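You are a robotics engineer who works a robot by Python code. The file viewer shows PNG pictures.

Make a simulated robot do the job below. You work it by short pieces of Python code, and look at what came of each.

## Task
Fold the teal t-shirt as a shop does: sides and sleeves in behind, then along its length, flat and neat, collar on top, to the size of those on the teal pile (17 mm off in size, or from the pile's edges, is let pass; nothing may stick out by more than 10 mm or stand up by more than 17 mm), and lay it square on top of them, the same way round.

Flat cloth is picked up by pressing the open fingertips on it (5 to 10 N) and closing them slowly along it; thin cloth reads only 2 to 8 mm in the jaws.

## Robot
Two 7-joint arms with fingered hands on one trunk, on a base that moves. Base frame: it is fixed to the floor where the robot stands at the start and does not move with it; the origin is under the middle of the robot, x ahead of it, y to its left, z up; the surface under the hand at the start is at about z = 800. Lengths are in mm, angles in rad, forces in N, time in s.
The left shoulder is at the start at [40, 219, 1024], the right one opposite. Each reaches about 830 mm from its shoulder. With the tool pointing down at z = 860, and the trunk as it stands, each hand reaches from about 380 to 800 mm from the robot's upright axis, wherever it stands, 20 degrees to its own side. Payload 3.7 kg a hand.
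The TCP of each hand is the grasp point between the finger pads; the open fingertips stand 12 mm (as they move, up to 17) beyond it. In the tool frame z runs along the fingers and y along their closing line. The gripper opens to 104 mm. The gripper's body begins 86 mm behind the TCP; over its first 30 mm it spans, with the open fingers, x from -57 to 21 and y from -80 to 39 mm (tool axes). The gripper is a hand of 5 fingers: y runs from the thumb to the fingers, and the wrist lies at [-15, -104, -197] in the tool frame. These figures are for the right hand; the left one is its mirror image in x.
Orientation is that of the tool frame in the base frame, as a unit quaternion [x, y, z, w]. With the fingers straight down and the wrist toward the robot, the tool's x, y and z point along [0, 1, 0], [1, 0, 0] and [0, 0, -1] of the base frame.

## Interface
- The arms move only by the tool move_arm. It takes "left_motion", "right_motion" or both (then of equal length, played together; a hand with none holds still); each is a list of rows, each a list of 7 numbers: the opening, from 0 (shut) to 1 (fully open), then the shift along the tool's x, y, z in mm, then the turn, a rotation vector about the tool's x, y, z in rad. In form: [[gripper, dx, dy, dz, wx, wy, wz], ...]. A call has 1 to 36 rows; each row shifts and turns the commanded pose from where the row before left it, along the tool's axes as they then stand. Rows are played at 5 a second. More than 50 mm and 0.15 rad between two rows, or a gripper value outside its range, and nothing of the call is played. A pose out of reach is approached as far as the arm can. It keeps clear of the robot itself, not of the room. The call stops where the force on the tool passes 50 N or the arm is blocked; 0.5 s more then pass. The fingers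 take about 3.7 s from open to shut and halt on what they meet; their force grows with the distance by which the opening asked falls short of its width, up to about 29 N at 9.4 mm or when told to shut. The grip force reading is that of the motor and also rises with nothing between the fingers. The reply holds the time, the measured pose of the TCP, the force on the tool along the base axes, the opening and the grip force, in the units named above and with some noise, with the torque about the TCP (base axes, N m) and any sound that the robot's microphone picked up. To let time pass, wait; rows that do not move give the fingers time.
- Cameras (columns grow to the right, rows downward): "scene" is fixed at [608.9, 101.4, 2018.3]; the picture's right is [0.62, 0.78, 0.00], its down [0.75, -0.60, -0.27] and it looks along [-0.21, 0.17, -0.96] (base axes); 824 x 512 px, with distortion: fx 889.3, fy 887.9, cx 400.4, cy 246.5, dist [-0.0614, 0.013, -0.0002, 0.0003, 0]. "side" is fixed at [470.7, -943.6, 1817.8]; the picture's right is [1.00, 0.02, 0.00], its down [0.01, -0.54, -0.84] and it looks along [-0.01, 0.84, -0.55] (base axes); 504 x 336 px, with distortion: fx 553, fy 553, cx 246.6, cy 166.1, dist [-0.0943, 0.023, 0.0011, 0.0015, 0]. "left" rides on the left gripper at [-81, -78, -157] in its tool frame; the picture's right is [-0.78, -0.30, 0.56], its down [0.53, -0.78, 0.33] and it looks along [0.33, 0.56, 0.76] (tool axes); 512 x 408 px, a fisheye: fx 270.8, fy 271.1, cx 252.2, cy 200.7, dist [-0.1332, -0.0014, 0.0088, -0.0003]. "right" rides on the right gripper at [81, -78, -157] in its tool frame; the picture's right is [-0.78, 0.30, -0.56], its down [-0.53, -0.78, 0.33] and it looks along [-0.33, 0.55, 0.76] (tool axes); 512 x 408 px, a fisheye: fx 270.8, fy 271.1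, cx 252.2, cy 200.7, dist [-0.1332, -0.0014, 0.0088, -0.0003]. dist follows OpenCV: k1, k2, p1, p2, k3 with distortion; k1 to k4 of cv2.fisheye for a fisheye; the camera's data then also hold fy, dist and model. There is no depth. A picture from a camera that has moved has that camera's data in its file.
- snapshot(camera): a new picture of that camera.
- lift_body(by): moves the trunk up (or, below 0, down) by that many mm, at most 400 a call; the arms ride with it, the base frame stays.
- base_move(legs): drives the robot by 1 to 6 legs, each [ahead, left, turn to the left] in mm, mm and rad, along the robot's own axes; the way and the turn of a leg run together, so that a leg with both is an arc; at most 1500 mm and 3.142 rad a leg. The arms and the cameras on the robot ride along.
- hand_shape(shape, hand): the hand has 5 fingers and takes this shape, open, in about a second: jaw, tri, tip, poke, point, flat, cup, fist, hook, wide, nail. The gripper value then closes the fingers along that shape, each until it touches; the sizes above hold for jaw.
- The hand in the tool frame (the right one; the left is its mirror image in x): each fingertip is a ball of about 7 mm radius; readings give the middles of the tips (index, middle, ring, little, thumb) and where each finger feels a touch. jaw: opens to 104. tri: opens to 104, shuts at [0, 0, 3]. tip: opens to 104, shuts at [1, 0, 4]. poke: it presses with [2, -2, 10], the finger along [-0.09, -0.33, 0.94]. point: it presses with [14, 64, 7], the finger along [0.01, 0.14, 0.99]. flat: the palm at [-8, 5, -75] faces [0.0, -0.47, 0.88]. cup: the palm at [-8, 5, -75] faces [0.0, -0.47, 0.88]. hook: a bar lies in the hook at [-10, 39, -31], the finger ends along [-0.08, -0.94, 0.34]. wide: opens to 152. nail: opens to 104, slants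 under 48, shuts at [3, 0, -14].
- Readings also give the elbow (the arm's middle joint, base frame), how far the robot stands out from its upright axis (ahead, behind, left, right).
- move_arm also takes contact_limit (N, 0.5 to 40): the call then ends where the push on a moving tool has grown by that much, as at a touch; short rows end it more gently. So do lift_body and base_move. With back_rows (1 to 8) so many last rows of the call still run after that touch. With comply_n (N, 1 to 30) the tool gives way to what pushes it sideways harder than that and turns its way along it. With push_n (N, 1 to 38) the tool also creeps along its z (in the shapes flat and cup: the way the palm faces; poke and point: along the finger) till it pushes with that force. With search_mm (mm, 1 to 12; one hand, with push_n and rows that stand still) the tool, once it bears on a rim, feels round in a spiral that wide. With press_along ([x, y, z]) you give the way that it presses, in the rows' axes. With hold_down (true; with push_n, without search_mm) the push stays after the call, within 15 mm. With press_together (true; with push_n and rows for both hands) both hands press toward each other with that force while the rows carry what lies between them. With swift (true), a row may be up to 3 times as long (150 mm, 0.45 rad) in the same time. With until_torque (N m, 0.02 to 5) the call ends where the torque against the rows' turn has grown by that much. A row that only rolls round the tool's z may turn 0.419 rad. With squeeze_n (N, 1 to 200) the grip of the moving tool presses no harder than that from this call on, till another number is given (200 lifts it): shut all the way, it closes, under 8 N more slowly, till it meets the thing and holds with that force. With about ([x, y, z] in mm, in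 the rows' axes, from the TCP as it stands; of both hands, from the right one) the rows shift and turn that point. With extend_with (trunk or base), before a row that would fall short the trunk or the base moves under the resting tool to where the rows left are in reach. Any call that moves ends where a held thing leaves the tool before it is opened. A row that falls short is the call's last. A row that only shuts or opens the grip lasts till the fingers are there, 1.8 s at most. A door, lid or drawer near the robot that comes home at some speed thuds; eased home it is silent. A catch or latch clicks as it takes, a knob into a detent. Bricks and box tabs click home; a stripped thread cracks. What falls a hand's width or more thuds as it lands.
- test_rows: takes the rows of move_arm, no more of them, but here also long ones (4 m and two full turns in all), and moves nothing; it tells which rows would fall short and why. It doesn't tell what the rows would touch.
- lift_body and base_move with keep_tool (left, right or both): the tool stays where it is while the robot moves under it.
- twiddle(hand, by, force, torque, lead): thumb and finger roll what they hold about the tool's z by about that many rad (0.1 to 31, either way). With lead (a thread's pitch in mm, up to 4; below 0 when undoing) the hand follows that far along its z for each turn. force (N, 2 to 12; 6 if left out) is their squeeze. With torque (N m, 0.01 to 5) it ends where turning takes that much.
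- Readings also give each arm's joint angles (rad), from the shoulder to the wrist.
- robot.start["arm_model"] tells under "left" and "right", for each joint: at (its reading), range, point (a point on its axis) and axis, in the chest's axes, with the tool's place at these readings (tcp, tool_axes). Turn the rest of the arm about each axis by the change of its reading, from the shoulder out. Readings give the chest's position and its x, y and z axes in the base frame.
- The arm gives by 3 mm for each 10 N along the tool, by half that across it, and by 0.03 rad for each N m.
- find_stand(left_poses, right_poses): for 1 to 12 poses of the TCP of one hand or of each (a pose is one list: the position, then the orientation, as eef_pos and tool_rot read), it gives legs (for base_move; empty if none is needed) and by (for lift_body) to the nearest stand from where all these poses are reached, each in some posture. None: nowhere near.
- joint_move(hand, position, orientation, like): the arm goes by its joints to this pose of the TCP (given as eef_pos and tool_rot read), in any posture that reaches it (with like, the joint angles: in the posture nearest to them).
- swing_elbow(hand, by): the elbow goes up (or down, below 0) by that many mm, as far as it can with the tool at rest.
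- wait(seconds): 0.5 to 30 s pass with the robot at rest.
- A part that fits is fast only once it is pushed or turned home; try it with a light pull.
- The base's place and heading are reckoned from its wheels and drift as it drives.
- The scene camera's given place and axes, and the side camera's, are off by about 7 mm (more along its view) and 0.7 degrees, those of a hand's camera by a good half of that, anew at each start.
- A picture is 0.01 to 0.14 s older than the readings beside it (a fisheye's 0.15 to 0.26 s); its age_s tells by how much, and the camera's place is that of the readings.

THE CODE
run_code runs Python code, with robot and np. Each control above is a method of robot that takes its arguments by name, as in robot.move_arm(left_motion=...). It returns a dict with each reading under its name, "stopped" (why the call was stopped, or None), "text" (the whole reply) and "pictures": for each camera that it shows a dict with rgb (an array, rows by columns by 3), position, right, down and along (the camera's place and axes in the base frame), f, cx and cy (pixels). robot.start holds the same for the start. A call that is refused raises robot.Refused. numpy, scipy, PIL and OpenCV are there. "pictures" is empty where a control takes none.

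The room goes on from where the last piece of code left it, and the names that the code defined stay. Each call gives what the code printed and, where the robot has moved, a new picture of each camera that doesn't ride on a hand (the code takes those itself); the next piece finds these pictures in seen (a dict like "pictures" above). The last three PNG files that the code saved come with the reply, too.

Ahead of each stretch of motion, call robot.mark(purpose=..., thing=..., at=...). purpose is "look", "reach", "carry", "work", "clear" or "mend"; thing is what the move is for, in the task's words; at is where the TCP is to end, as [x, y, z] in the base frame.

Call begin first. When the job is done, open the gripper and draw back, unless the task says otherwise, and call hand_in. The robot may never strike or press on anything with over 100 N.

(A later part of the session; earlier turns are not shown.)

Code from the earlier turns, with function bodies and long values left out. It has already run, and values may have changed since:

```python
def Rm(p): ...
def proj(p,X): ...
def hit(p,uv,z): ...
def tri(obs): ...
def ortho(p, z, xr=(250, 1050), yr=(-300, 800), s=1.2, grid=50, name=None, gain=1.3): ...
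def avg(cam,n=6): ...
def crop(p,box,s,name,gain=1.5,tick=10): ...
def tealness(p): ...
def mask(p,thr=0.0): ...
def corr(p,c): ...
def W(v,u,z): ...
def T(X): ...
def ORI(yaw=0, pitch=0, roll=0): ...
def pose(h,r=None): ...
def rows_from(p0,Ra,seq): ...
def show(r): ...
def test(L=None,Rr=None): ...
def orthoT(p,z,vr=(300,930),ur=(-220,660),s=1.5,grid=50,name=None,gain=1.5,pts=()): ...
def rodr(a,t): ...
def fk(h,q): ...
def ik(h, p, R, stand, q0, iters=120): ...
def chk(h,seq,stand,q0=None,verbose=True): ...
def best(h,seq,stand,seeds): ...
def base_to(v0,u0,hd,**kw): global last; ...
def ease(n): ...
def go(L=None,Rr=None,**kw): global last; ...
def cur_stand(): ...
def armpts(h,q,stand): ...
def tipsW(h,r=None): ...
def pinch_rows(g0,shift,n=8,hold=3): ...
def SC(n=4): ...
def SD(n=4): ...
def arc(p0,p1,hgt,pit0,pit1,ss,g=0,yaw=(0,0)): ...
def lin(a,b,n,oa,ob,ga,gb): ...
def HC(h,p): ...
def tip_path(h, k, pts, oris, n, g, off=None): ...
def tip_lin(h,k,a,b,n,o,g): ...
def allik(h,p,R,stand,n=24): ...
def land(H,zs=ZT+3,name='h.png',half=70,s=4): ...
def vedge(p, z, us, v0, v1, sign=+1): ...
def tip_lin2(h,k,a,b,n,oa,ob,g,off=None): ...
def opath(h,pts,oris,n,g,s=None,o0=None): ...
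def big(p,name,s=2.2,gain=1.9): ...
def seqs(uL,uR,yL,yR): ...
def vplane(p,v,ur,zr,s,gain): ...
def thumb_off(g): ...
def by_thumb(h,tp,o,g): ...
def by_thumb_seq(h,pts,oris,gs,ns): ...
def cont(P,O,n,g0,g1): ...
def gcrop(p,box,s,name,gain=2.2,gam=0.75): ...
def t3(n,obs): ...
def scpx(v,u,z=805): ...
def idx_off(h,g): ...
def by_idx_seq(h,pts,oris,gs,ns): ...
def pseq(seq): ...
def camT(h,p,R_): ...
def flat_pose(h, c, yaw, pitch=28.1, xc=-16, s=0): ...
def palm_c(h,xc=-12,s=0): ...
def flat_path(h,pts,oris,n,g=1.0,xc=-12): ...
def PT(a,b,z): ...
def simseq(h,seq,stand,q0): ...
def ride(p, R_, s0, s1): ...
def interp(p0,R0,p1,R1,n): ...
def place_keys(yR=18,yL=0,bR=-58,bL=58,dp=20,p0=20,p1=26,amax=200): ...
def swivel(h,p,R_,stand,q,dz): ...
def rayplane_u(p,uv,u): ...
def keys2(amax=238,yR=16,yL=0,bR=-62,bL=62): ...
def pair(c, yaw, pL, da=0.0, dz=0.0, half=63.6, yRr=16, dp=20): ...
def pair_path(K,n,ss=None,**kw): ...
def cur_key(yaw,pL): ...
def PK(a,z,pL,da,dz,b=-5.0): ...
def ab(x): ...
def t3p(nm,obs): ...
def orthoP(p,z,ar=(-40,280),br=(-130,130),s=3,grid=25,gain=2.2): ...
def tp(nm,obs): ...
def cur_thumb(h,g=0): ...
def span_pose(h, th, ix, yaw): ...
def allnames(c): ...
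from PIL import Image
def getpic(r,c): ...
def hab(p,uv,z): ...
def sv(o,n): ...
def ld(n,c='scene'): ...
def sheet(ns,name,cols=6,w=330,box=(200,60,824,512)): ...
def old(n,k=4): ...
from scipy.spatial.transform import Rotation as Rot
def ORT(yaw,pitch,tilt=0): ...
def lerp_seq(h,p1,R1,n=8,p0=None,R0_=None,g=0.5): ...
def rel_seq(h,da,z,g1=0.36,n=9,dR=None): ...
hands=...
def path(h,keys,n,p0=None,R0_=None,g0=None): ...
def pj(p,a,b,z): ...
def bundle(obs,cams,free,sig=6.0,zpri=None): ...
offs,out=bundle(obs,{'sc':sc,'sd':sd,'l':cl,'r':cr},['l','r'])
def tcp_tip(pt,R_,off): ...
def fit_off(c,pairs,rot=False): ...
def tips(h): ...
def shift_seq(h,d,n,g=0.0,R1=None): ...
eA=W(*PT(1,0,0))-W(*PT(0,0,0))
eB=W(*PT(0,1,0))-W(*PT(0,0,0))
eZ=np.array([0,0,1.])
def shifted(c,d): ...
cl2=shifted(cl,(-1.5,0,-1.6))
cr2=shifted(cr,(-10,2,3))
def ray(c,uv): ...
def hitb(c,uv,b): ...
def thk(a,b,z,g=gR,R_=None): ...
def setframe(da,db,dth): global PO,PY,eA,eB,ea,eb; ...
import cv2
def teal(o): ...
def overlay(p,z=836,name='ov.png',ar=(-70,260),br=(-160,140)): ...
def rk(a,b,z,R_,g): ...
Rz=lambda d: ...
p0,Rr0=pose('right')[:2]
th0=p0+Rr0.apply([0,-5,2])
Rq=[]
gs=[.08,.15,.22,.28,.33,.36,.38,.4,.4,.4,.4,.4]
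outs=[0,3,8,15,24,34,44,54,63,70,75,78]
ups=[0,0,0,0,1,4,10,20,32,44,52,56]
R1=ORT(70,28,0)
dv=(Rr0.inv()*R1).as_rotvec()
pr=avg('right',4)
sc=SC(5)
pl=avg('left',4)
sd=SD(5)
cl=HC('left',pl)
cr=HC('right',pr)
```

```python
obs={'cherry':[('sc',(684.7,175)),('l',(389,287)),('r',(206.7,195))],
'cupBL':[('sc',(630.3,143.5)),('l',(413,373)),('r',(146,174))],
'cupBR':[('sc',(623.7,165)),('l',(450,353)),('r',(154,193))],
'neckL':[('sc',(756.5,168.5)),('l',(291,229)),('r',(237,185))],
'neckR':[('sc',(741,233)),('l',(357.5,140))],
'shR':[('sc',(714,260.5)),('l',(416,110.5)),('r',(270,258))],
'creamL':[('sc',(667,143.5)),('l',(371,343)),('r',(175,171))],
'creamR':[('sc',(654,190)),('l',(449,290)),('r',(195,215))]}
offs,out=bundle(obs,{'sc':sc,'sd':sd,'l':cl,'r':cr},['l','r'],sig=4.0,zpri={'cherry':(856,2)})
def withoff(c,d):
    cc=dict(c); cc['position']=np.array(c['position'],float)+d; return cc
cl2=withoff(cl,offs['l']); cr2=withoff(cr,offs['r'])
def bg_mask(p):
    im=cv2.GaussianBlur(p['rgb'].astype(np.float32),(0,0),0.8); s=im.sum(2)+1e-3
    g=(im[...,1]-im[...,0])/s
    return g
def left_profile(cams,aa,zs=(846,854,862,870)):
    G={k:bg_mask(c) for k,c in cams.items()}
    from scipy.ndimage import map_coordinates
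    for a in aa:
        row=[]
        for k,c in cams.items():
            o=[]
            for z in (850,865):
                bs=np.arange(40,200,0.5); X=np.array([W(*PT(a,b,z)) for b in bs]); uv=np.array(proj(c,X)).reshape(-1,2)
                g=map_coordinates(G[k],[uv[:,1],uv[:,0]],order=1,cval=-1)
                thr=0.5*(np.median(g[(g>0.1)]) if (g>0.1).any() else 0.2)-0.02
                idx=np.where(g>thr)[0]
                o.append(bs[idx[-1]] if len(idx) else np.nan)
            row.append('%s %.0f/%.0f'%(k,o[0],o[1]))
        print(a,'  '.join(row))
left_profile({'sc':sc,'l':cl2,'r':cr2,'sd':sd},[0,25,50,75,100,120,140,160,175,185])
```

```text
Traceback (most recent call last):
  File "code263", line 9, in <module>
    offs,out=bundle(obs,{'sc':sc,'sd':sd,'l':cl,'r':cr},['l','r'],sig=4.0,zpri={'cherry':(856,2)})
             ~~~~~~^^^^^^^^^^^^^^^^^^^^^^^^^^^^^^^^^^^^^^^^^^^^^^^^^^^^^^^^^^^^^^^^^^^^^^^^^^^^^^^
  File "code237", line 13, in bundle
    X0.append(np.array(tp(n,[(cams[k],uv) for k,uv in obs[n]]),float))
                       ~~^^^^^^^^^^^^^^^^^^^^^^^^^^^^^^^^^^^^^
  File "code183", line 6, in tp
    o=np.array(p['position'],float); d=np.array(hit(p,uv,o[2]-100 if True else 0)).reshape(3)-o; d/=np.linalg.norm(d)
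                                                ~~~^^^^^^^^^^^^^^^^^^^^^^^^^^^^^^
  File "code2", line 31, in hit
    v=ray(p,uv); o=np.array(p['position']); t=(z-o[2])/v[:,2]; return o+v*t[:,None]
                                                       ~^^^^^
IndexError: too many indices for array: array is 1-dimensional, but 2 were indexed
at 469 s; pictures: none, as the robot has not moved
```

```python
def ray(p,uv):
    uv=np.array(uv,float).reshape(-1,1,2); K=np.array([[p['f'],0,p['cx']],[0,p.get('fy',p['f']),p['cy']],[0,0,1.]]); D=np.array(p['dist'],float)
    if 'fish' in str(p.get('model','')): n=cv2.fisheye.undistortPoints(uv,K,D.reshape(-1,1)).reshape(-1,2)
    else: n=cv2.undistortPoints(uv,K,D).reshape(-1,2)
    v=np.array(p['along'])+n[:,:1]*np.array(p['right'])+n[:,1:]*np.array(p['down'])
    return v/np.linalg.norm(v,axis=1,keepdims=True)
def hitb(c,uv,b):
    d=ray(c,uv)[0]; o=np.array(c['position'],float); b0=ab(T(o))[1]; return ab(T(o+d*(b-b0)/(d@eB)))
for c in (sc,sd,cl,cr):
    X=W(*PT(50,20,850)); uv=np.array(proj(c,X)).reshape(-1); print(c.get('model'),hab(c,uv,850))
offs,out=bundle(obs,{'sc':sc,'sd':sd,'l':cl,'r':cr},['l','r'],sig=4.0,zpri={'cherry':(856,2)})
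def withoff(c,d):
    cc=dict(c); cc['position']=np.array(c['position'],float)+d; return cc
cl2=withoff(cl,offs['l']); cr2=withoff(cr,offs['r'])
def bg_mask(p):
    im=cv2.GaussianBlur(p['rgb'].astype(np.float32),(0,0),0.8); s=im.sum(2)+1e-3
    return (im[...,1]-im[...,0])
def left_profile(cams,aa,zz=(850,865),bs=np.arange(50,200,0.5)):
    G={k:bg_mask(c) for k,c in cams.items()}
    from scipy.ndimage import map_coordinates
    for a in aa:
        row=[]
        for k,c in cams.items():
            o=[]
            for z in zz:
                X=np.array([W(*PT(a,b,z)) for b in bs]); uv=np.array(proj(c,X)).reshape(-1,2)
                g=map_coordinates(G[k],[uv[:,1],uv[:,0]],order=1,cval=-50)
                if (g>15).sum()<3: o.append(np.nan); continue
                i=np.where(g>15)[0][-1]; hi=np.median(g[max(0,i-20):max(1,i-8)]); lo=np.median(g[min(len(g)-2,i+8):i+24]); thr=(hi+lo)/2
                j=np.where(g[:i+24]>thr)[0]; o.append(bs[j[-1]] if len(j) else np.nan)
            row.append('%s %.0f/%.0f'%(k,o[0],o[1]))
        print(a,'  '.join(row))
left_profile({'sc':sc,'l':cl2,'r':cr2,'sd':sd},[0,25,50,75,100,120,140,160,175,185])
```

```text
radial [ 50.1  20.  850. ]
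radial [ 50.  20. 850.]
fisheye [ 50.  20. 850.]
fisheye [ 50.  20. 850.]
l offset abz [-2.6 -1.   0.8]
r offset abz [-12.3   0.1   1.2]
cherry [ 1.183e+02 -3.000e-01  8.555e+02]
cupBL [ 33.3  17.3 847.4]
cupBR [ 35.1 -20.8 854.3]
neckL [210.6  54.2 846.3]
neckR [219.2 -44.8 847.3]
shR [196.2 -97.1 849.1]
creamL [ 82.5  40.  846.3]
creamR [ 86.4 -38.4 853.7]
rms 0.82
0 sc 93/85  l nan/nan  r 98/76  sd 93/78
25 sc 94/86  l 100/64  r 105/80  sd 104/82
50 sc 98/90  l 106/89  r 109/84  sd 108/86
75 sc 101/93  l 108/93  r 115/88  sd 112/90
100 sc 106/98  l 112/96  r 116/90  sd 114/90
120 sc 108/99  l 112/97  r 118/85  sd 114/87
140 sc 103/94  l 109/93  r 112/74  sd 107/nan
160 sc nan/nan  l 104/88  r 100/82  sd nan/nan
175 sc 76/67  l 95/84  r 106/68  sd nan/nan
185 sc 72/64  l 103/84  r 109/nan  sd nan/nan
at 469 s; pictures: none, as the robot has not moved
```

```python
robot.mark(purpose='mend',thing='teal t-shirt',at=[float(x) for x in W(*PT(90,100,860))])
last=robot.hand_shape(shape='flat',hand='left')
print(last['left_fingertips'],last['left_opening'],last['stopped'])
FT=np.array(last['left_fingertips'],float)
n_t=np.array([0,-0.47,0.88]); n_t/=np.linalg.norm(n_t); f_t=np.array([0,n_t[2],-n_t[1]])
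palm=np.array([8,5,-75.])
for t in FT: print(np.round([(t-palm)@f_t,(t-palm)[0],(t-palm)@n_t],1))
print(tips('left'))
```

```text
[[-11.1, 91.1, -19.2], [10.2, 99.4, -12.6], [31.7, 91.5, -17.0], [52.8, 70.9, -31.7], [-43.4, 54.6, -46.1]] 95.9 None
[102.2 -19.1   8.7]
[112.7   2.2  10.6]
[103.6  23.7  10.4]
[78.5 44.8  7.1]
[ 57.4 -51.4   2.1]
[[283.5  32.1 900.9]
 [293.   53.9 900.9]
 [287.7  72.9 913.4]
 [270.9  88.5 937.1]
 [247.2  -5.7 919.7]]
at 469 s; pictures: scene, side
```

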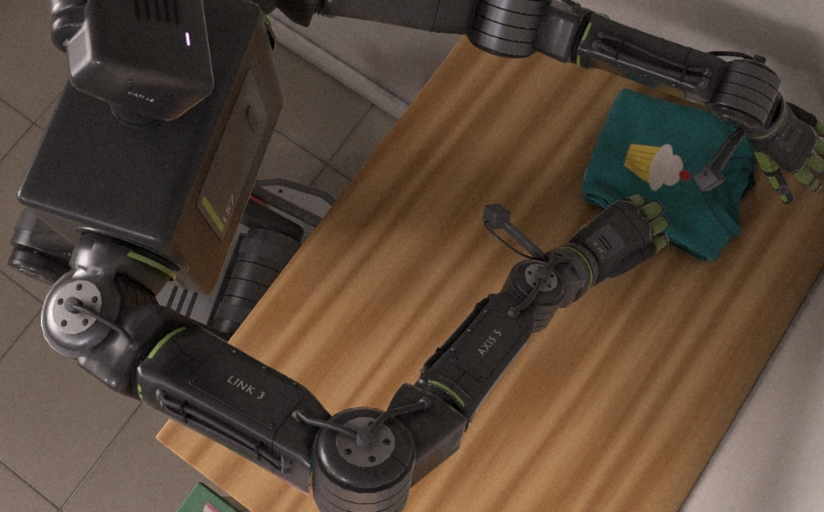

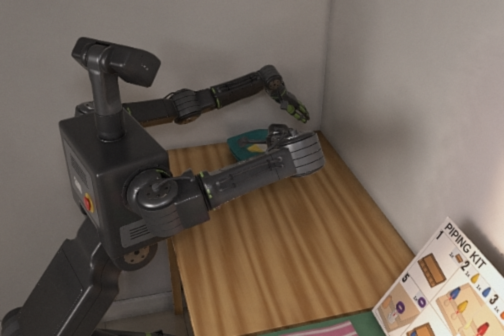

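```python
def paddle_R(psi,lam,yaw=0):
    A=Rz(yaw).apply(eA); B=Rz(yaw).apply(eB)
    up=np.cos(np.radians(lam))*eZ-np.sin(np.radians(lam))*B
    f=np.cos(np.radians(psi))*A-np.sin(np.radians(psi))*up
    n=-np.cos(np.radians(lam))*B-np.sin(np.radians(lam))*eZ
    M=np.column_stack([np.cross(f,n),f,n])@np.column_stack([[1,0,0],f_t,n_t]).T
    return Rot.from_matrix(M)
parts={'index':(FT[0],8),'middle':(FT[1],8),'ring':(FT[2],8),'little':(FT[3],8),'thumb':(FT[4],8),'cam':([-81,-78,-157],30),'wrist':([15,-104,-197],48),
 'knuckles':(palm+35*f_t-18*n_t,14),'knL':(palm+25*f_t-18*n_t+np.array([38,0,0]),14),'knI':(palm+35*f_t-18*n_t+np.array([-22,0,0]),14),'back':(palm-50*f_t-25*n_t,30)}
def report(p,R_):
    for k,(o,r_) in parts.items():
        X=T(p+R_.apply(np.array(o,float))); print('%-8s'%k,ab(X),'u+r %.0f'%(X[1]+r_))
ql=np.array(last['left_joint angles']); st=cur_stand()
for psi,lam in [(52,22),(45,25)]:
    Rp=paddle_R(psi,lam); pp=tcp_tip(PT(110,125,832),Rp,FT[2]); print(psi,lam,np.round(pp)); report(W(*pp),Rp)
    Rm=paddle_R(35,55); pm=tcp_tip(PT(170,85,915),Rm,FT[2]); ph=tcp_tip(PT(115,118,880),Rp,FT[2])
    Lq=path('left',[(pm,Rm,1.0),(ph,Rp,1.0),(pp,Rp,1.0)],22,g0=1.0)
    o=simseq('left',Lq,st,ql); print([(round(float(x[1]),1),int(x[3][1]),int(x[4][1])) for x in o[::3]],np.round(o[-1][0],2),np.round(o[-1][3]))
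    print('max u',{k:int(max(T(q[0]+q[1].apply(np.array(o_,float)))[1]+r_ for q in Lq)) for k,(o_,r_) in parts.items()})
```

```text
52 22 [655. 535. 881.]
index    [142.9 116.3 858.1] u+r 626
middle   [132.5 122.6 837.6] u+r 630
ring     [110. 125. 832.] u+r 628
little   [ 77.9 125.5 839.5] u+r 623
thumb    [140.7 101.7 911.8] u+r 611
cam      [  66.2   75.9 1070.1] u+r 594
wrist    [ -35.2  107.  1054.5] u+r 623
knuckles [ 86.4 125.6 906.3] u+r 630
knL      [ 50.3 131.4 891.9] u+r 629
knI      [103.8 120.5 918.9] u+r 629
back     [ 34.1 107.  971. ] u+r 618
[(0.0, 459, 497), (0.0, 474, 485), (0.0, 484, 474), (0.0, 485, 465), (0.0, 478, 468), (0.0, 485, 520), (0.0, 489, 568), (0.0, 484, 575)] [ 0.69  0.43 -0.04  1.44  0.63 -1.54  1.22] [277. 485. 917.]
max u {'index': 625, 'middle': 630, 'ring': 628, 'little': 622, 'thumb': 611, 'cam': 593, 'wrist': 623, 'knuckles': 630, 'knL': 629, 'knI': 628, 'back': 618}
45 25 [646. 532. 874.]
index    [139.3 113.4 861.1] u+r 622
middle   [131.6 121.1 839.9] u+r 629
ring     [110. 125. 832.] u+r 628
little   [ 77.3 126.8 835.9] u+r 624
thumb    [130.4  96.2 913.3] u+r 604
cam      [  37.3   66.5 1060.7] u+r 579
wrist    [ -60.1  103.6 1035.7] u+r 615
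knuckles [ 78.2 123.2 903.2] u+r 627
knL      [ 44.3 131.5 885.2] u+r 628
knI      [ 93.8 116.6 917.3] u+r 623
back     [ 18.1 104.1 960.6] u+r 613
[(0.0, 459, 498), (0.0, 474, 486), (0.0, 483, 475), (0.0, 485, 466), (0.0, 478, 462), (0.0, 486, 513), (0.0, 492, 561), (0.0, 485, 567)] [ 0.58  0.46 -0.03  1.55  0.65 -1.42  1.16] [249. 485. 900.]
max u {'index': 622, 'middle': 628, 'ring': 628, 'little': 623, 'thumb': 603, 'cam': 579, 'wrist': 615, 'knuckles': 626, 'knL': 628, 'knI': 622, 'back': 612}
at 469 s; pictures: none, as the robot has not moved
```

```python
Rp=paddle_R(52,20); pp=tcp_tip(PT(117,126,833),Rp,FT[2]); Rm=paddle_R(38,50); pm=tcp_tip(PT(185,88,912),Rm,FT[2]); ph=tcp_tip(PT(122,124,875),Rp,FT[2])
Lq=path('left',[(pm,Rm,1.0),(ph,Rp,1.0),(pp,Rp,1.0)],22,g0=1.0)
print('max u',{k:int(max(T(q[0]+q[1].apply(np.array(o_,float)))[1]+r_ for q in Lq)) for k,(o_,r_) in parts.items()})
print('min z over packet',min([ab(T(q[0]+q[1].apply(t)))[2] for q in Lq for t in FT if ab(T(q[0]+q[1].apply(t)))[1]<116 and ab(T(q[0]+q[1].apply(t)))[0]<225]))
OR=np.array([10,-2,-1.]); Rb=ORT(68,26,0)
Rq=path('right',[rk(95,-70,895,Rb,0.25),rk(115,-35,872,Rb,0.12)],22)
print(min(np.linalg.norm(camT('left',l[0],l[1])-T(r_[0]+r_[1].apply([0,30,-80]))) for l,r_ in zip(Lq,Rq)))
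test(Lq,Rq)
robot.mark(purpose='mend',thing='teal t-shirt',at=[float(x) for x in Lq[-1][0]])
r=go(Lq,Rq)
print(tips('left')); print(tips('right')-OR)
sc=SC(4); pl=avg('left',2); pr=avg('right',2); hands('hands_e.png'); overlay(sc,852);
```

```text
max u {'index': 629, 'middle': 632, 'ring': 630, 'little': 625, 'thumb': 616, 'cam': 604, 'wrist': 633, 'knuckles': 635, 'knL': 633, 'knI': 634, 'back': 625}
min z over packet 894.0
64.909765132901
every row is in reach
left fingertips at the last pose, as now bent (base frame): [[496.0, 793.0, 860.0], [484.0, 793.0, 840.0], [463.0, 785.0, 834.0], [433.0, 772.0, 840.0], [499.0, 781.0, 914.0]]
right fingertips at the last pose, as now bent (base frame): [[543.0, 683.0, 889.0], [560.0, 681.0, 889.0], [577.0, 677.0, 893.0], [592.0, 672.0, 904.0], [544.0, 631.0, 865.0]]
left vuz [661.9 539.4 886.5] F [0.3, 0.0, -0.9] open 95.9 grip 0.1 elbow [282. 485. 925.] q [0.726, 0.422, -0.04, 1.389, 0.642, -1.541, 1.203]
right vuz [709.3 475.8 879.9] F [0.0, 0.5, -0.3] open 12.3 grip 0.0 elbow [ 517.   66. 1128.] q [1.618, -0.267, -2.356, 0.707, 0.375, 0.07, 1.848]
t 475.0 stopped None base [129.1, 115.9, 0.596] chest [126.3, 121.4, 1127.4]
[[151.4 124.8 862.3]
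 [142.8 132.8 841.4]
 [118.4 133.6 834.5]
 [ 84.9 132.6 841.8]
 [147.5 107.6 913.7]]
[[124.4 -10.  882.5]
 [138.5 -18.6 883.4]
 [151.8 -28.1 886.8]
 [162.9 -39.6 899.8]
 [116.3 -33.6 871.8]]
Traceback (most recent call last):
  File "code267", line 12, in <module>
    sc=SC(4); pl=avg('left',2); pr=avg('right',2); hands('hands_e.png'); overlay(sc,852);
  File "code14", line 2, in SC
    def SC(n=4): return corr(avg('scene',n),CC['scene'])
                        ~~~~^^^^^^^^^^^^^^^^^^^^^^^^^^^^
  File "code5", line 16, in corr
    q=dict(p); R=Rot.from_rotvec(Rm(p).T@c[3:]).as_matrix()
                                 ~~^^^
TypeError: 'scipy.spatial.transform._rotation.Rotation' object is not callable
at 475 s; pictures: scene, side
```

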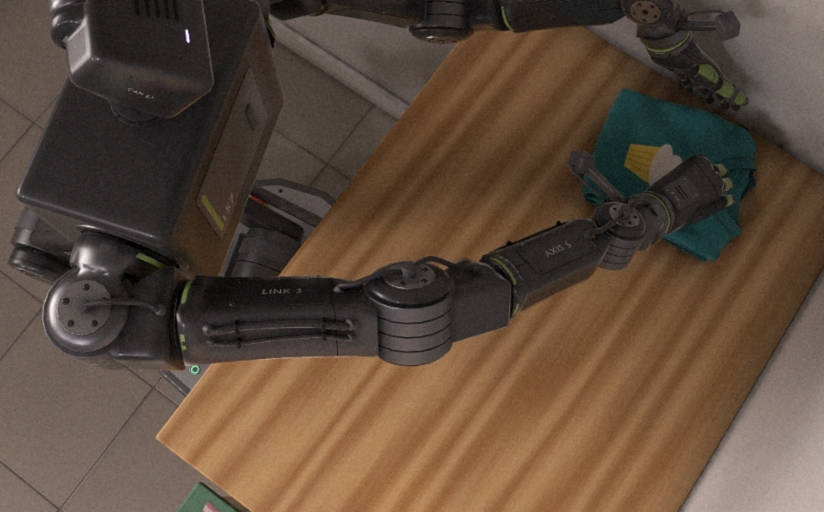

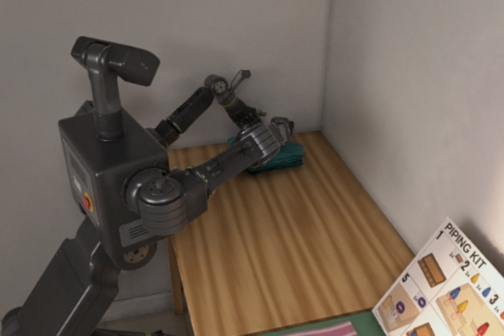

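```python
def Rm(p): return np.array([p['right'],p['down'],p['along']],float)
old_sc=sc; sc=SC(4)
print([np.abs(np.array(sc[k])-np.array(old_sc[k])).max() for k in ('position','right','down','along')])
FT=np.array(last['left_fingertips'],float)
for t in FT: print(np.round([(t-palm)@f_t,(t-palm)[0],(t-palm)@n_t],1))
pl=avg('left',2); pr=avg('right',2); hands('hands_e.png'); overlay(sc,852,br=(-130,170));
```

```text
[np.float64(0.0), np.float64(0.0), np.float64(0.0), np.float64(0.0)]
[103.3 -18.9   1.7]
[115.6   1.7   1.5]
[105.9  25.    3.2]
[79.5 47.   1.8]
[ 58.3 -49.2   0.2]
at 475 s; pictures: hands_e.png, ov.png
```

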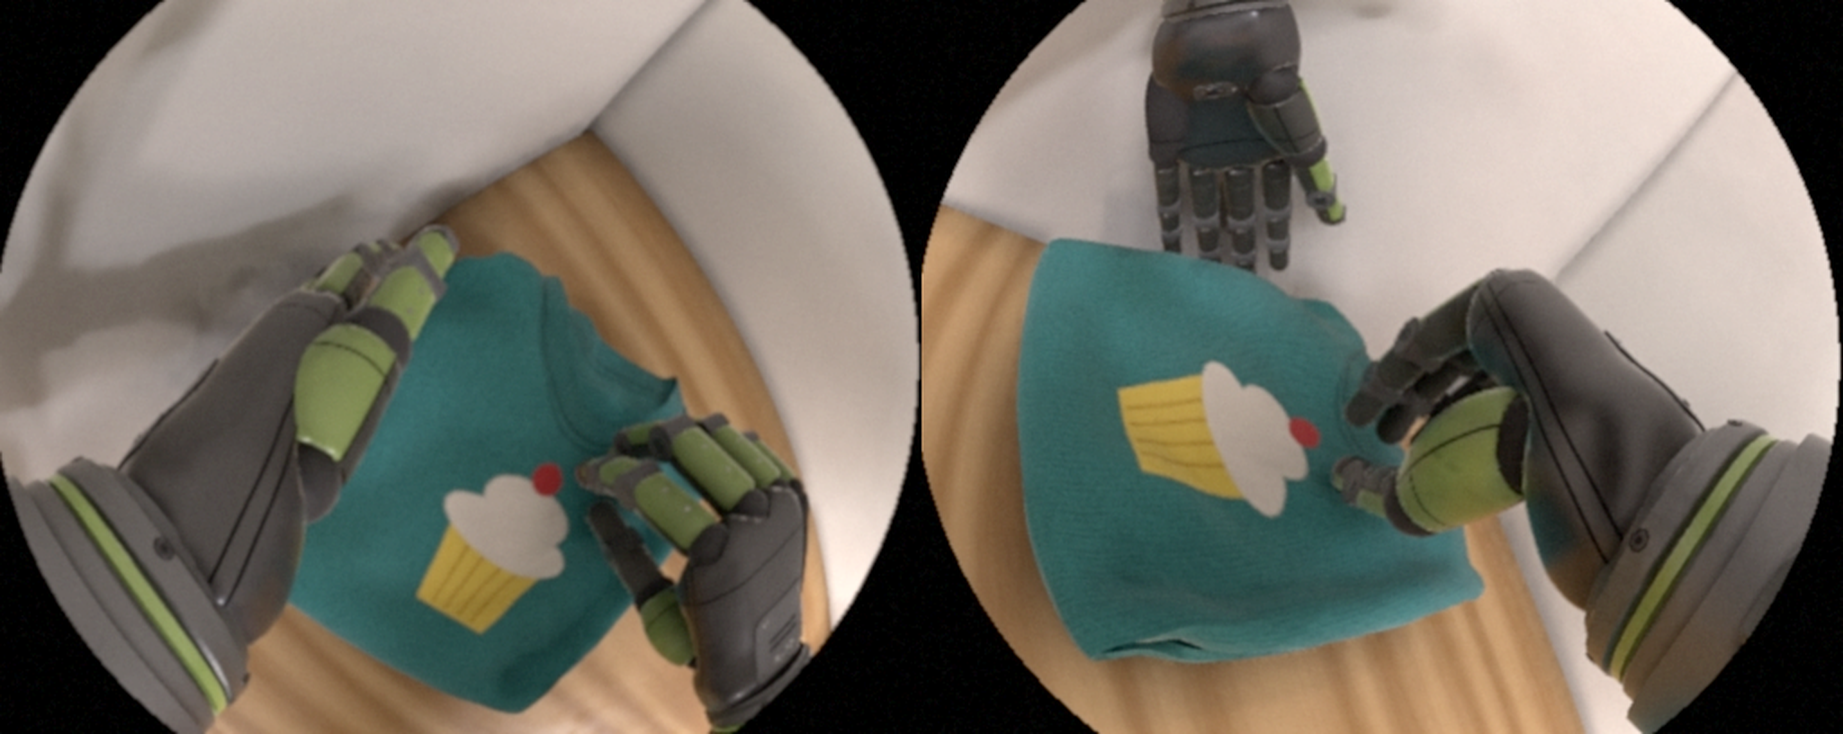

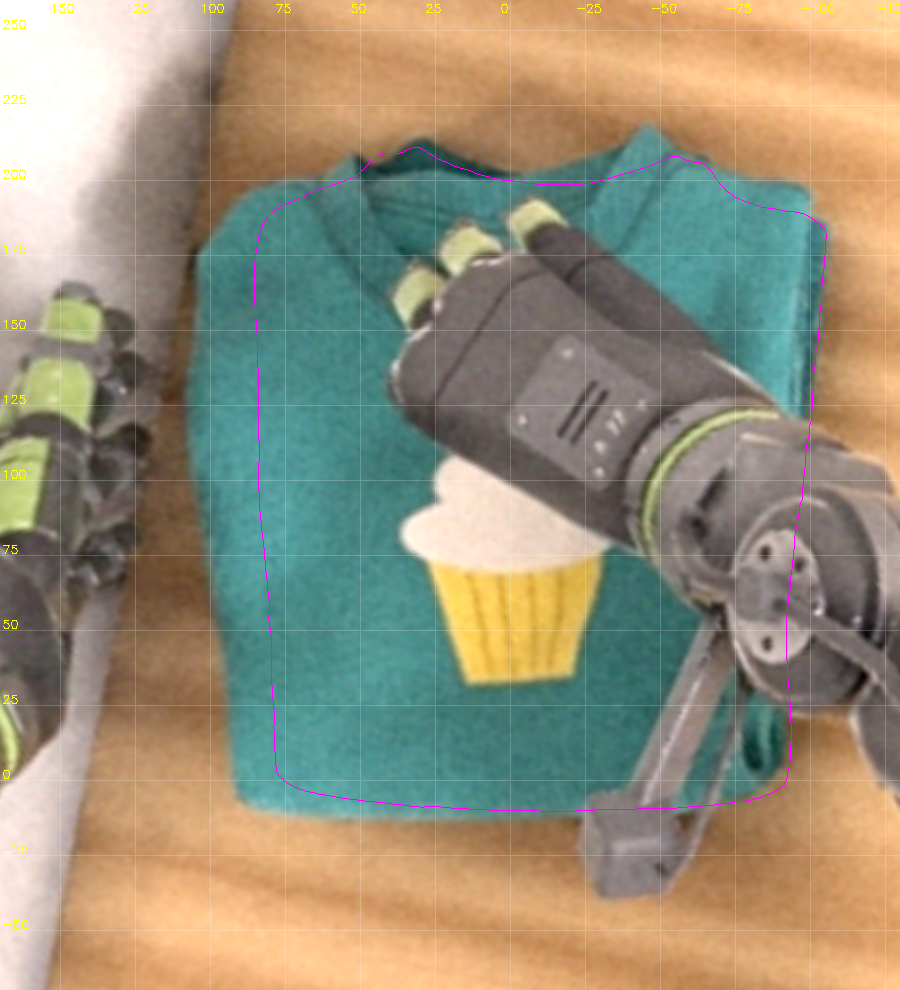

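```python
Lq=shift_seq('left',(15,-11,-3),8,g=1.0); Rq=shift_seq('right',(0,0,-24),8,g=0.12)
r=go(Lq,Rq,contact_limit=2.0)
print(tips('left')); print(tips('right')-OR,[l for l in last['text'].split('\n') if 'touch' in l])
```

```text
left vuz [672.4 534.9 883.9] F [0.8, 0.3, -0.6] open 95.9 grip 0.1 elbow [288. 484. 928.] q [0.75, 0.415, -0.073, 1.354, 0.641, -1.517, 1.213]
right vuz [708.9 475.3 864.8] F [0.6, 0.3, 1.3] open 13.6 grip 0.2 elbow [ 517.   64. 1109.] q [1.555, -0.255, -2.281, 0.67, 0.054, 0.075, 2.07]
t 476.9 stopped stopped in row 7 (right hand): the force on the tool changed by as much as was asked; the commanded pose now lies on the row's line, as far along as the tool got base [129.1, 115.9, 0.596] chest [126.2, 121.3, 1126.3]
[[160.9 118.4 859.7]
 [152.3 126.4 838.8]
 [127.9 127.2 831.9]
 [ 94.4 126.1 839.2]
 [157.  101.2 911.1]]
[[124.  -10.4 867.5]
 [138.  -19.  868.3]
 [151.4 -28.5 871.5]
 [162.6 -40.1 884.4]
 [115.6 -34.7 858.2]] []
at 477 s; pictures: scene, side
```

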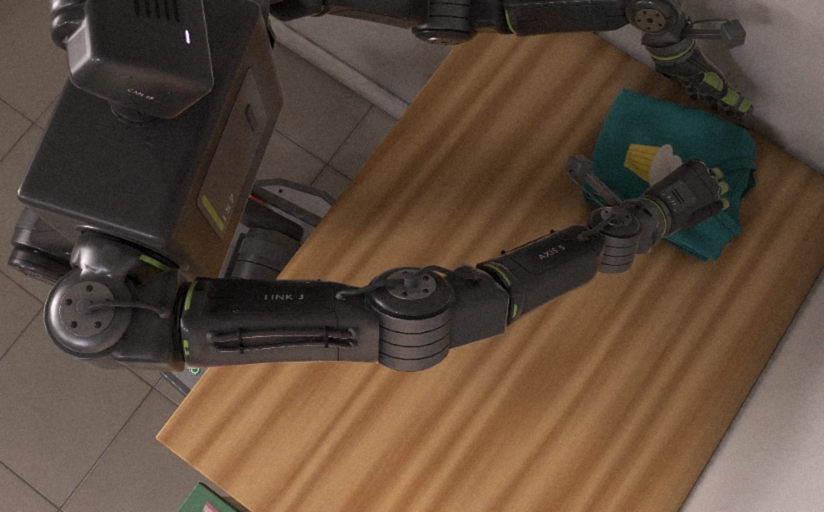

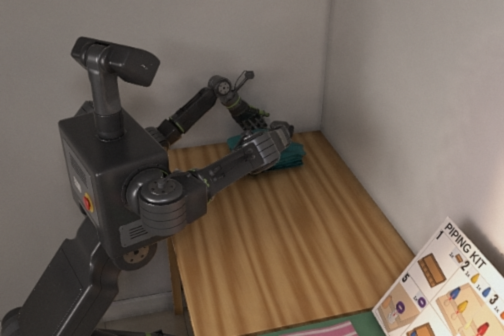

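```python
import time
print(last['text'])
print(tips('left')); print(tips('right'))
```

```text
t: 476.9
left_eef_pos: [494.3, 702.8, 883.9]
left_tool_rot: [0.002, 0.909, -0.27, 0.317]
left_wrist_force: [0.8, 0.3, -0.6]
left_ft_torque: [-0.05, 0.01, -0.02]
left_opening: 95.9
left_grip_force: 0.1
left_shape: flat
left_fingertips: [[-10.9, 95.3, -24.8], [9.7, 106.3, -19.2], [33.0, 96.9, -22.3], [55.0, 74.3, -35.9], [-41.2, 56.3, -47.4]]
left_joint angles: [0.75, 0.415, -0.073, 1.354, 0.641, -1.517, 1.213]
left_elbow: [139.9, 546.1, 928.1]
right_eef_pos: [546.1, 655.9, 864.8]
right_tool_rot: [0.051, 0.973, 0.226, 0.009]
right_wrist_force: [0.6, 0.3, 1.3]
right_ft_torque: [-0.02, 0.04, 0.02]
right_opening: 13.6
right_grip_force: 0.2
right_shape: jaw
right_fingertips: [[6.3, 12.5, 4.3], [-10.2, 13.3, 3.7], [-26.5, 14.2, 0.4], [-42.2, 16.7, -12.8], [0.0, -14.0, 1.6]]
right_joint angles: [1.555, -0.255, -2.281, 0.67, 0.054, 0.075, 2.07]
right_elbow: [477.9, 207.0, 1109.1]
left joints allow a turn about the tool's z of: [1.92, -1.222]
right joints allow a turn about the tool's z of: [1.047, -0.349]
trunk travel left (down, up): [-363.0, 108.0]
robot x, y, heading: [129.1, 115.9, 0.596]
stands out: [710.0, 360.0, 420.0, 280.0]
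chest position: [126.2, 121.3, 1126.3]
chest axes: [[0.8273, 0.5618, -0.0028], [-0.5618, 0.8273, -0.0019], [0.0013, 0.0031, 1.0]]
stopped in row 7 (right hand): the force on the tool changed by as much as was asked; the commanded pose now lies on the row's line, as far along as the tool got
[[160.9 118.4 859.7]
 [152.3 126.4 838.8]
 [127.9 127.2 831.9]
 [ 94.4 126.1 839.2]
 [157.  101.2 911.1]]
[[134.  -12.4 866.5]
 [148.  -21.  867.3]
 [161.4 -30.5 870.5]
 [172.6 -42.1 883.4]
 [125.6 -36.7 857.2]]
at 477 s; pictures: none, as the robot has not moved
```

```python
sc=SC(4); sd=SD(4)
pl=avg('left',2); pr=avg('right',2)
overlay(sc,852); hands('h.png'); Image.fromarray(sd['rgb']).resize((1008,672)).save('sd.png')
report(*pose('left')[:2])
```

```text
index    [160.4 111.6 858.2] u+r 625
middle   [150.  117.2 837.6] u+r 628
ring     [127.5 119.5 831.9] u+r 626
little   [ 95.4 120.4 839.4] u+r 621
thumb    [158.2  98.6 912.3] u+r 611
cam      [  83.6   78.1 1071.4] u+r 599
wrist    [ -17.7  109.1 1054.8] u+r 629
knuckles [104.  122.6 906.1] u+r 631
knL      [ 67.9 128.1 891.6] u+r 629
knI      [121.3 117.8 918.8] u+r 629
back     [ 51.6 106.2 971.4] u+r 621
at 477 s; pictures: ov.png, h.png, sd.png
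```

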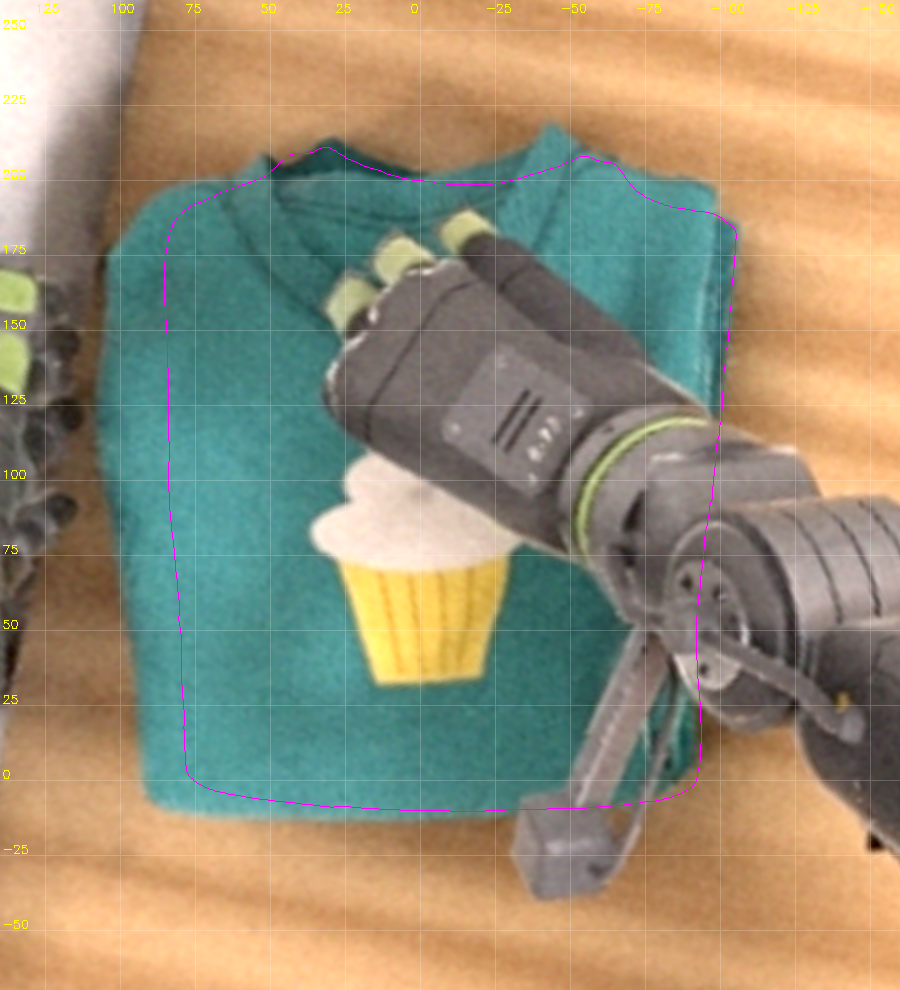

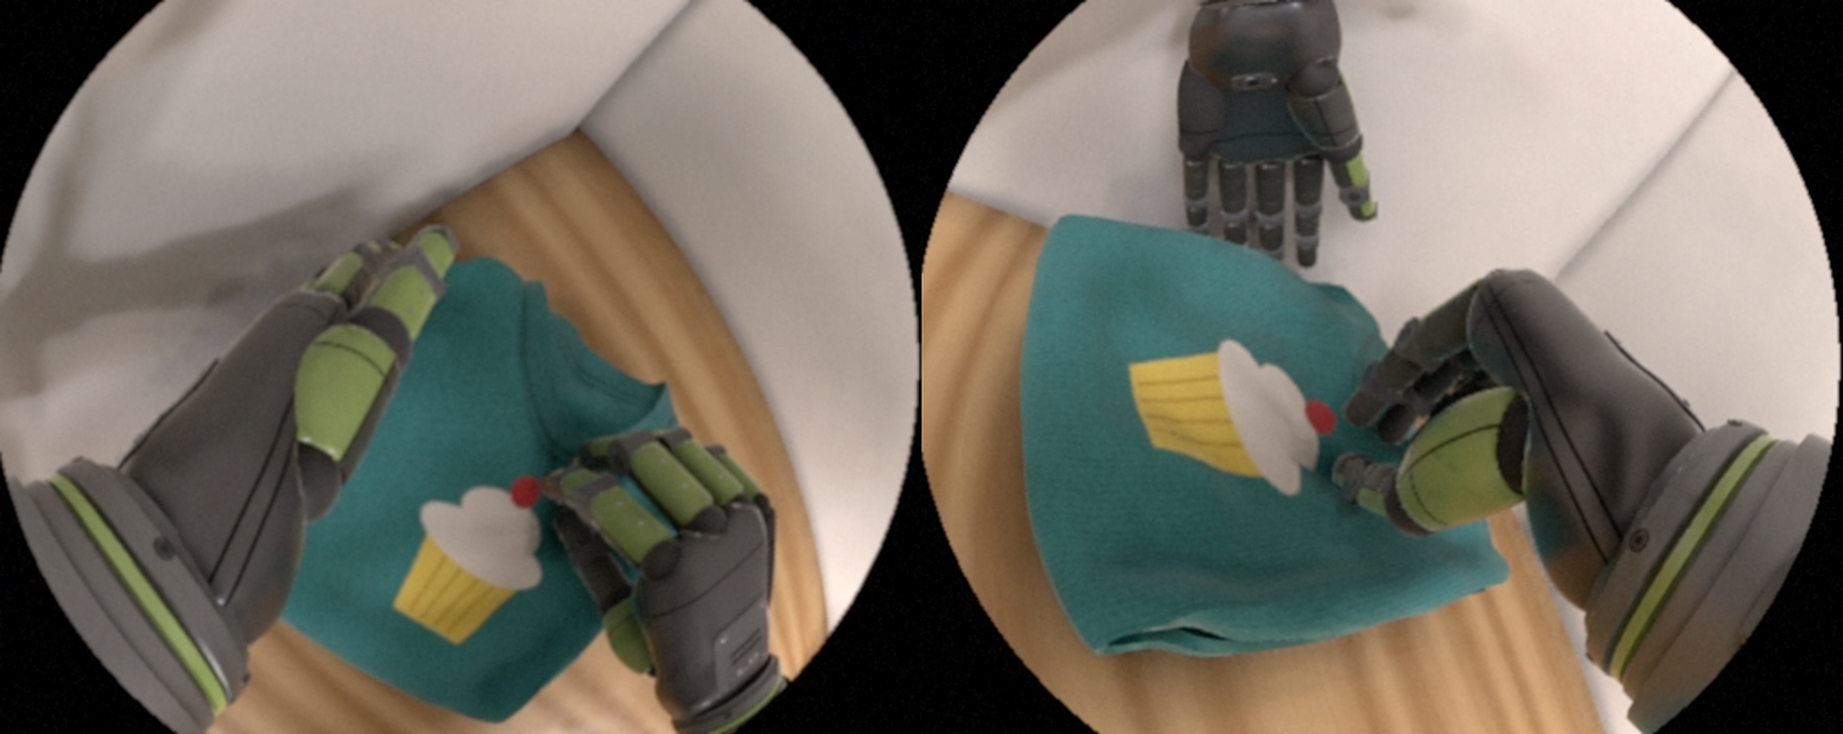

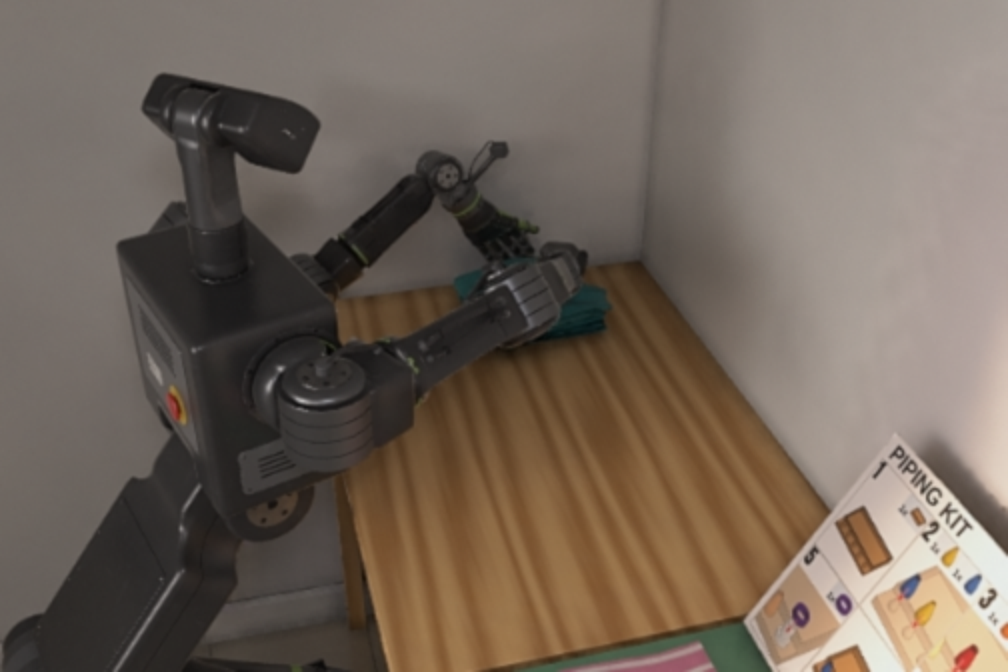

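```python
robot.mark(purpose='work',thing='left edge of the teal t-shirt',at=[float(x) for x in shift_seq('left',(4,-19,0),6,g=1.0)[-1][0]])
go(shift_seq('left',(4,-19,0),6,g=1.0),None)
print(tips('left'))
sc=SC(4); pl=avg('left',2); pr=avg('right',2)
overlay(sc,852); hands('h.png')
```

```text
left vuz [679.9 516.5 884.4] F [0.2, 0.2, -0.3] open 95.9 grip 0.0 elbow [293. 477. 925.] q [0.75, 0.386, -0.096, 1.377, 0.614, -1.52, 1.25]
right vuz [709.1 475.3 865.2] F [0.8, 0.7, 1.9] open 12.8 grip 0.0 elbow [ 517.   64. 1109.] q [1.555, -0.255, -2.281, 0.67, 0.056, 0.075, 2.07]
t 478.5 stopped None base [129.1, 115.9, 0.596] chest [126.3, 121.2, 1126.3]
[[164.8  99.  860.2]
 [156.1 107.  839.3]
 [131.8 107.8 832.4]
 [ 98.2 106.7 839.7]
 [160.8  81.8 911.6]]
at 479 s; pictures: scene, side, ov.png, h.png
```

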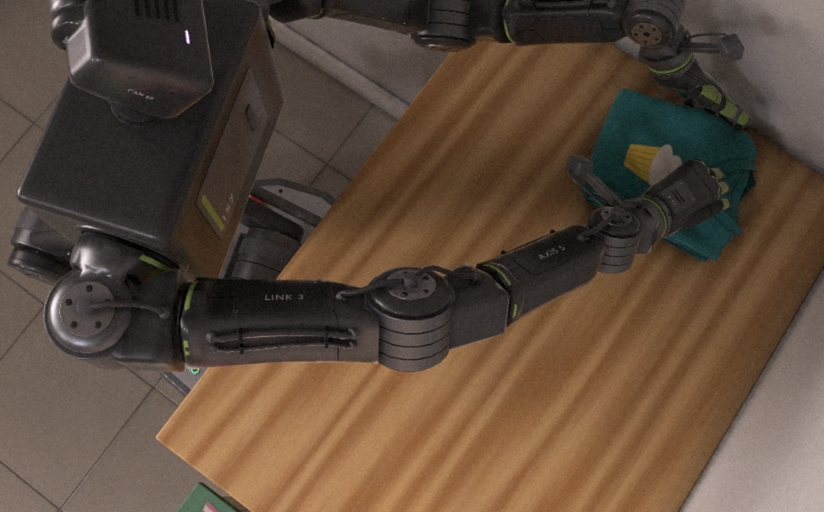

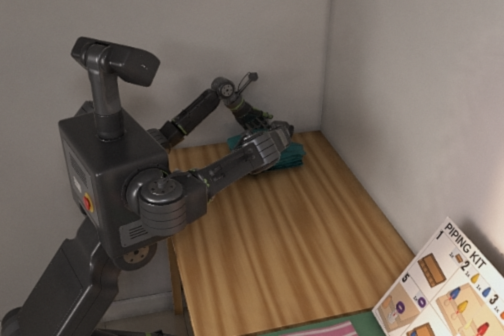

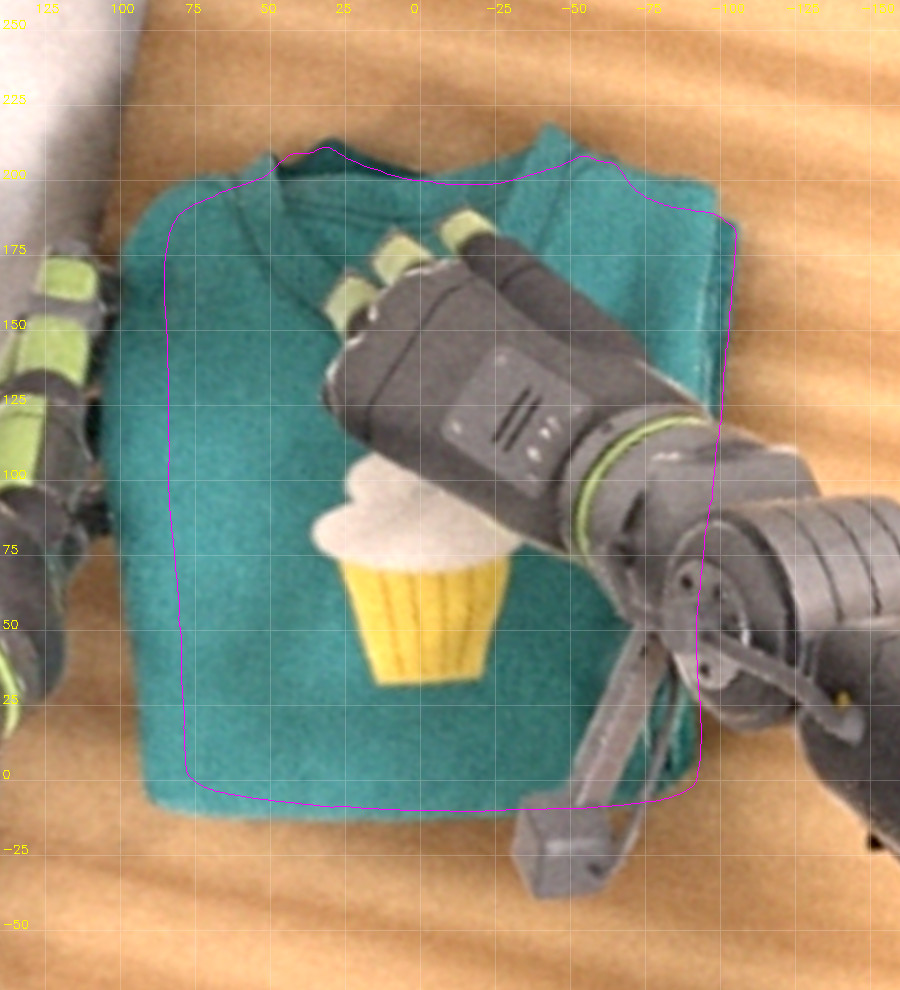

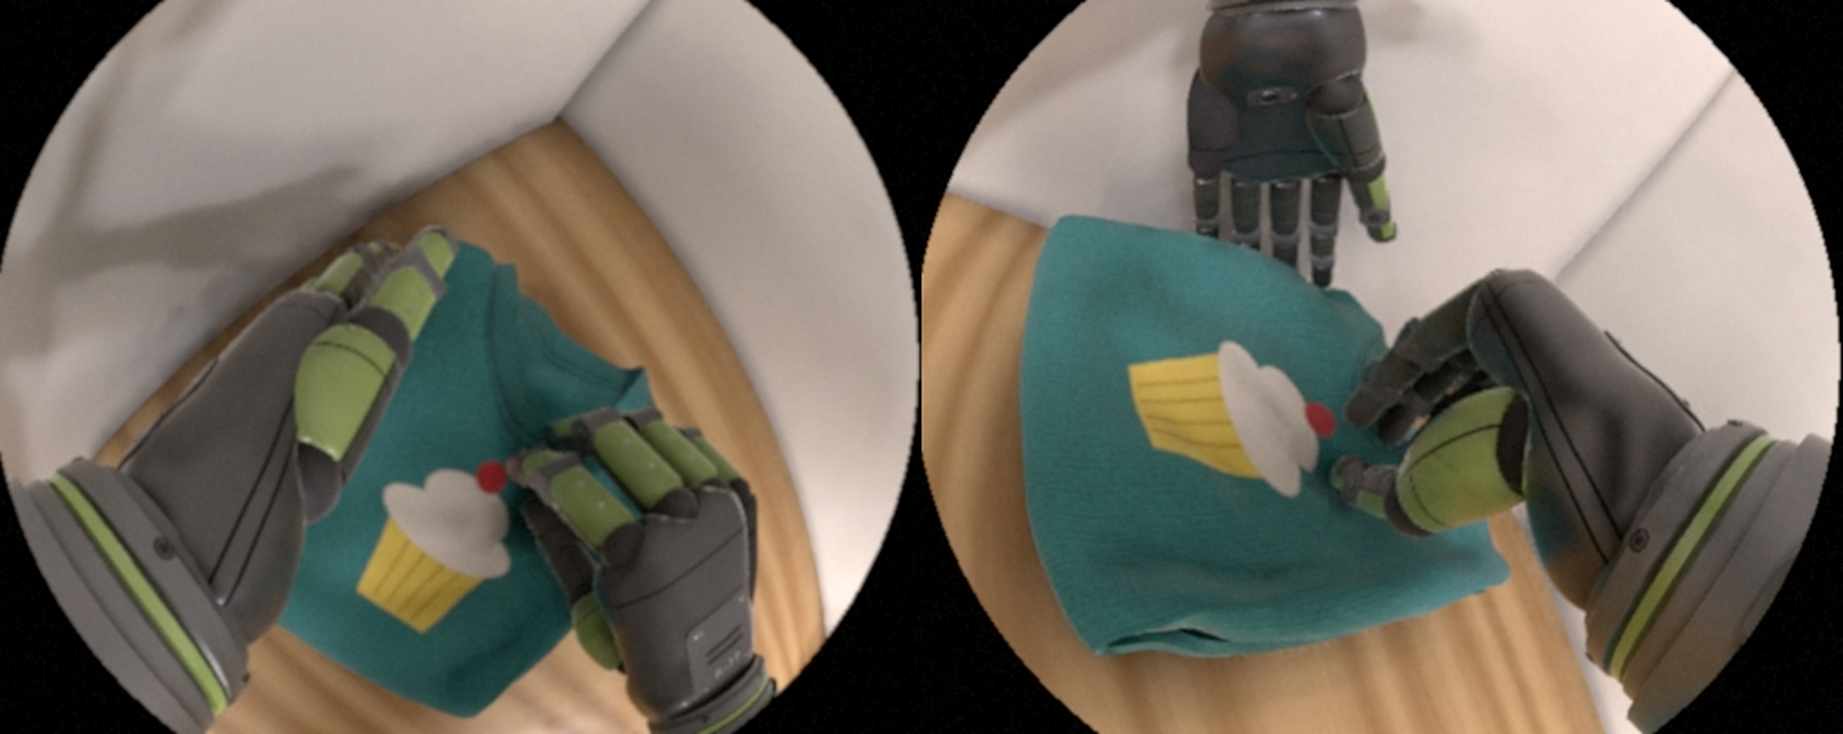

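```python
pl=avg('left',6); pr=avg('right',6); sc=SC(8); sd=SD(8)
def crop(p,box,s,name=None,gain=1.6):
    x0,y0,x1,y1=box
    im=np.asarray(p['rgb'],float)[y0:y1,x0:x1]
    im=(np.clip(im/255*gain,0,1)**0.8*255).astype(np.uint8)
    o=Image.fromarray(im).resize(((x1-x0)*s,(y1-y0)*s),Image.BICUBIC)
    if name: o.save(name)
    return o
crop(pr,(120,70,280,200),7,'c1.png',2.0); crop(sc,(640,60,780,180),8,'c2.png',2.0); crop(pl,(160,100,320,240),7,'c3.png',2.0)
```

```text
at 479 s; pictures: c1.png, c2.png, c3.png
```

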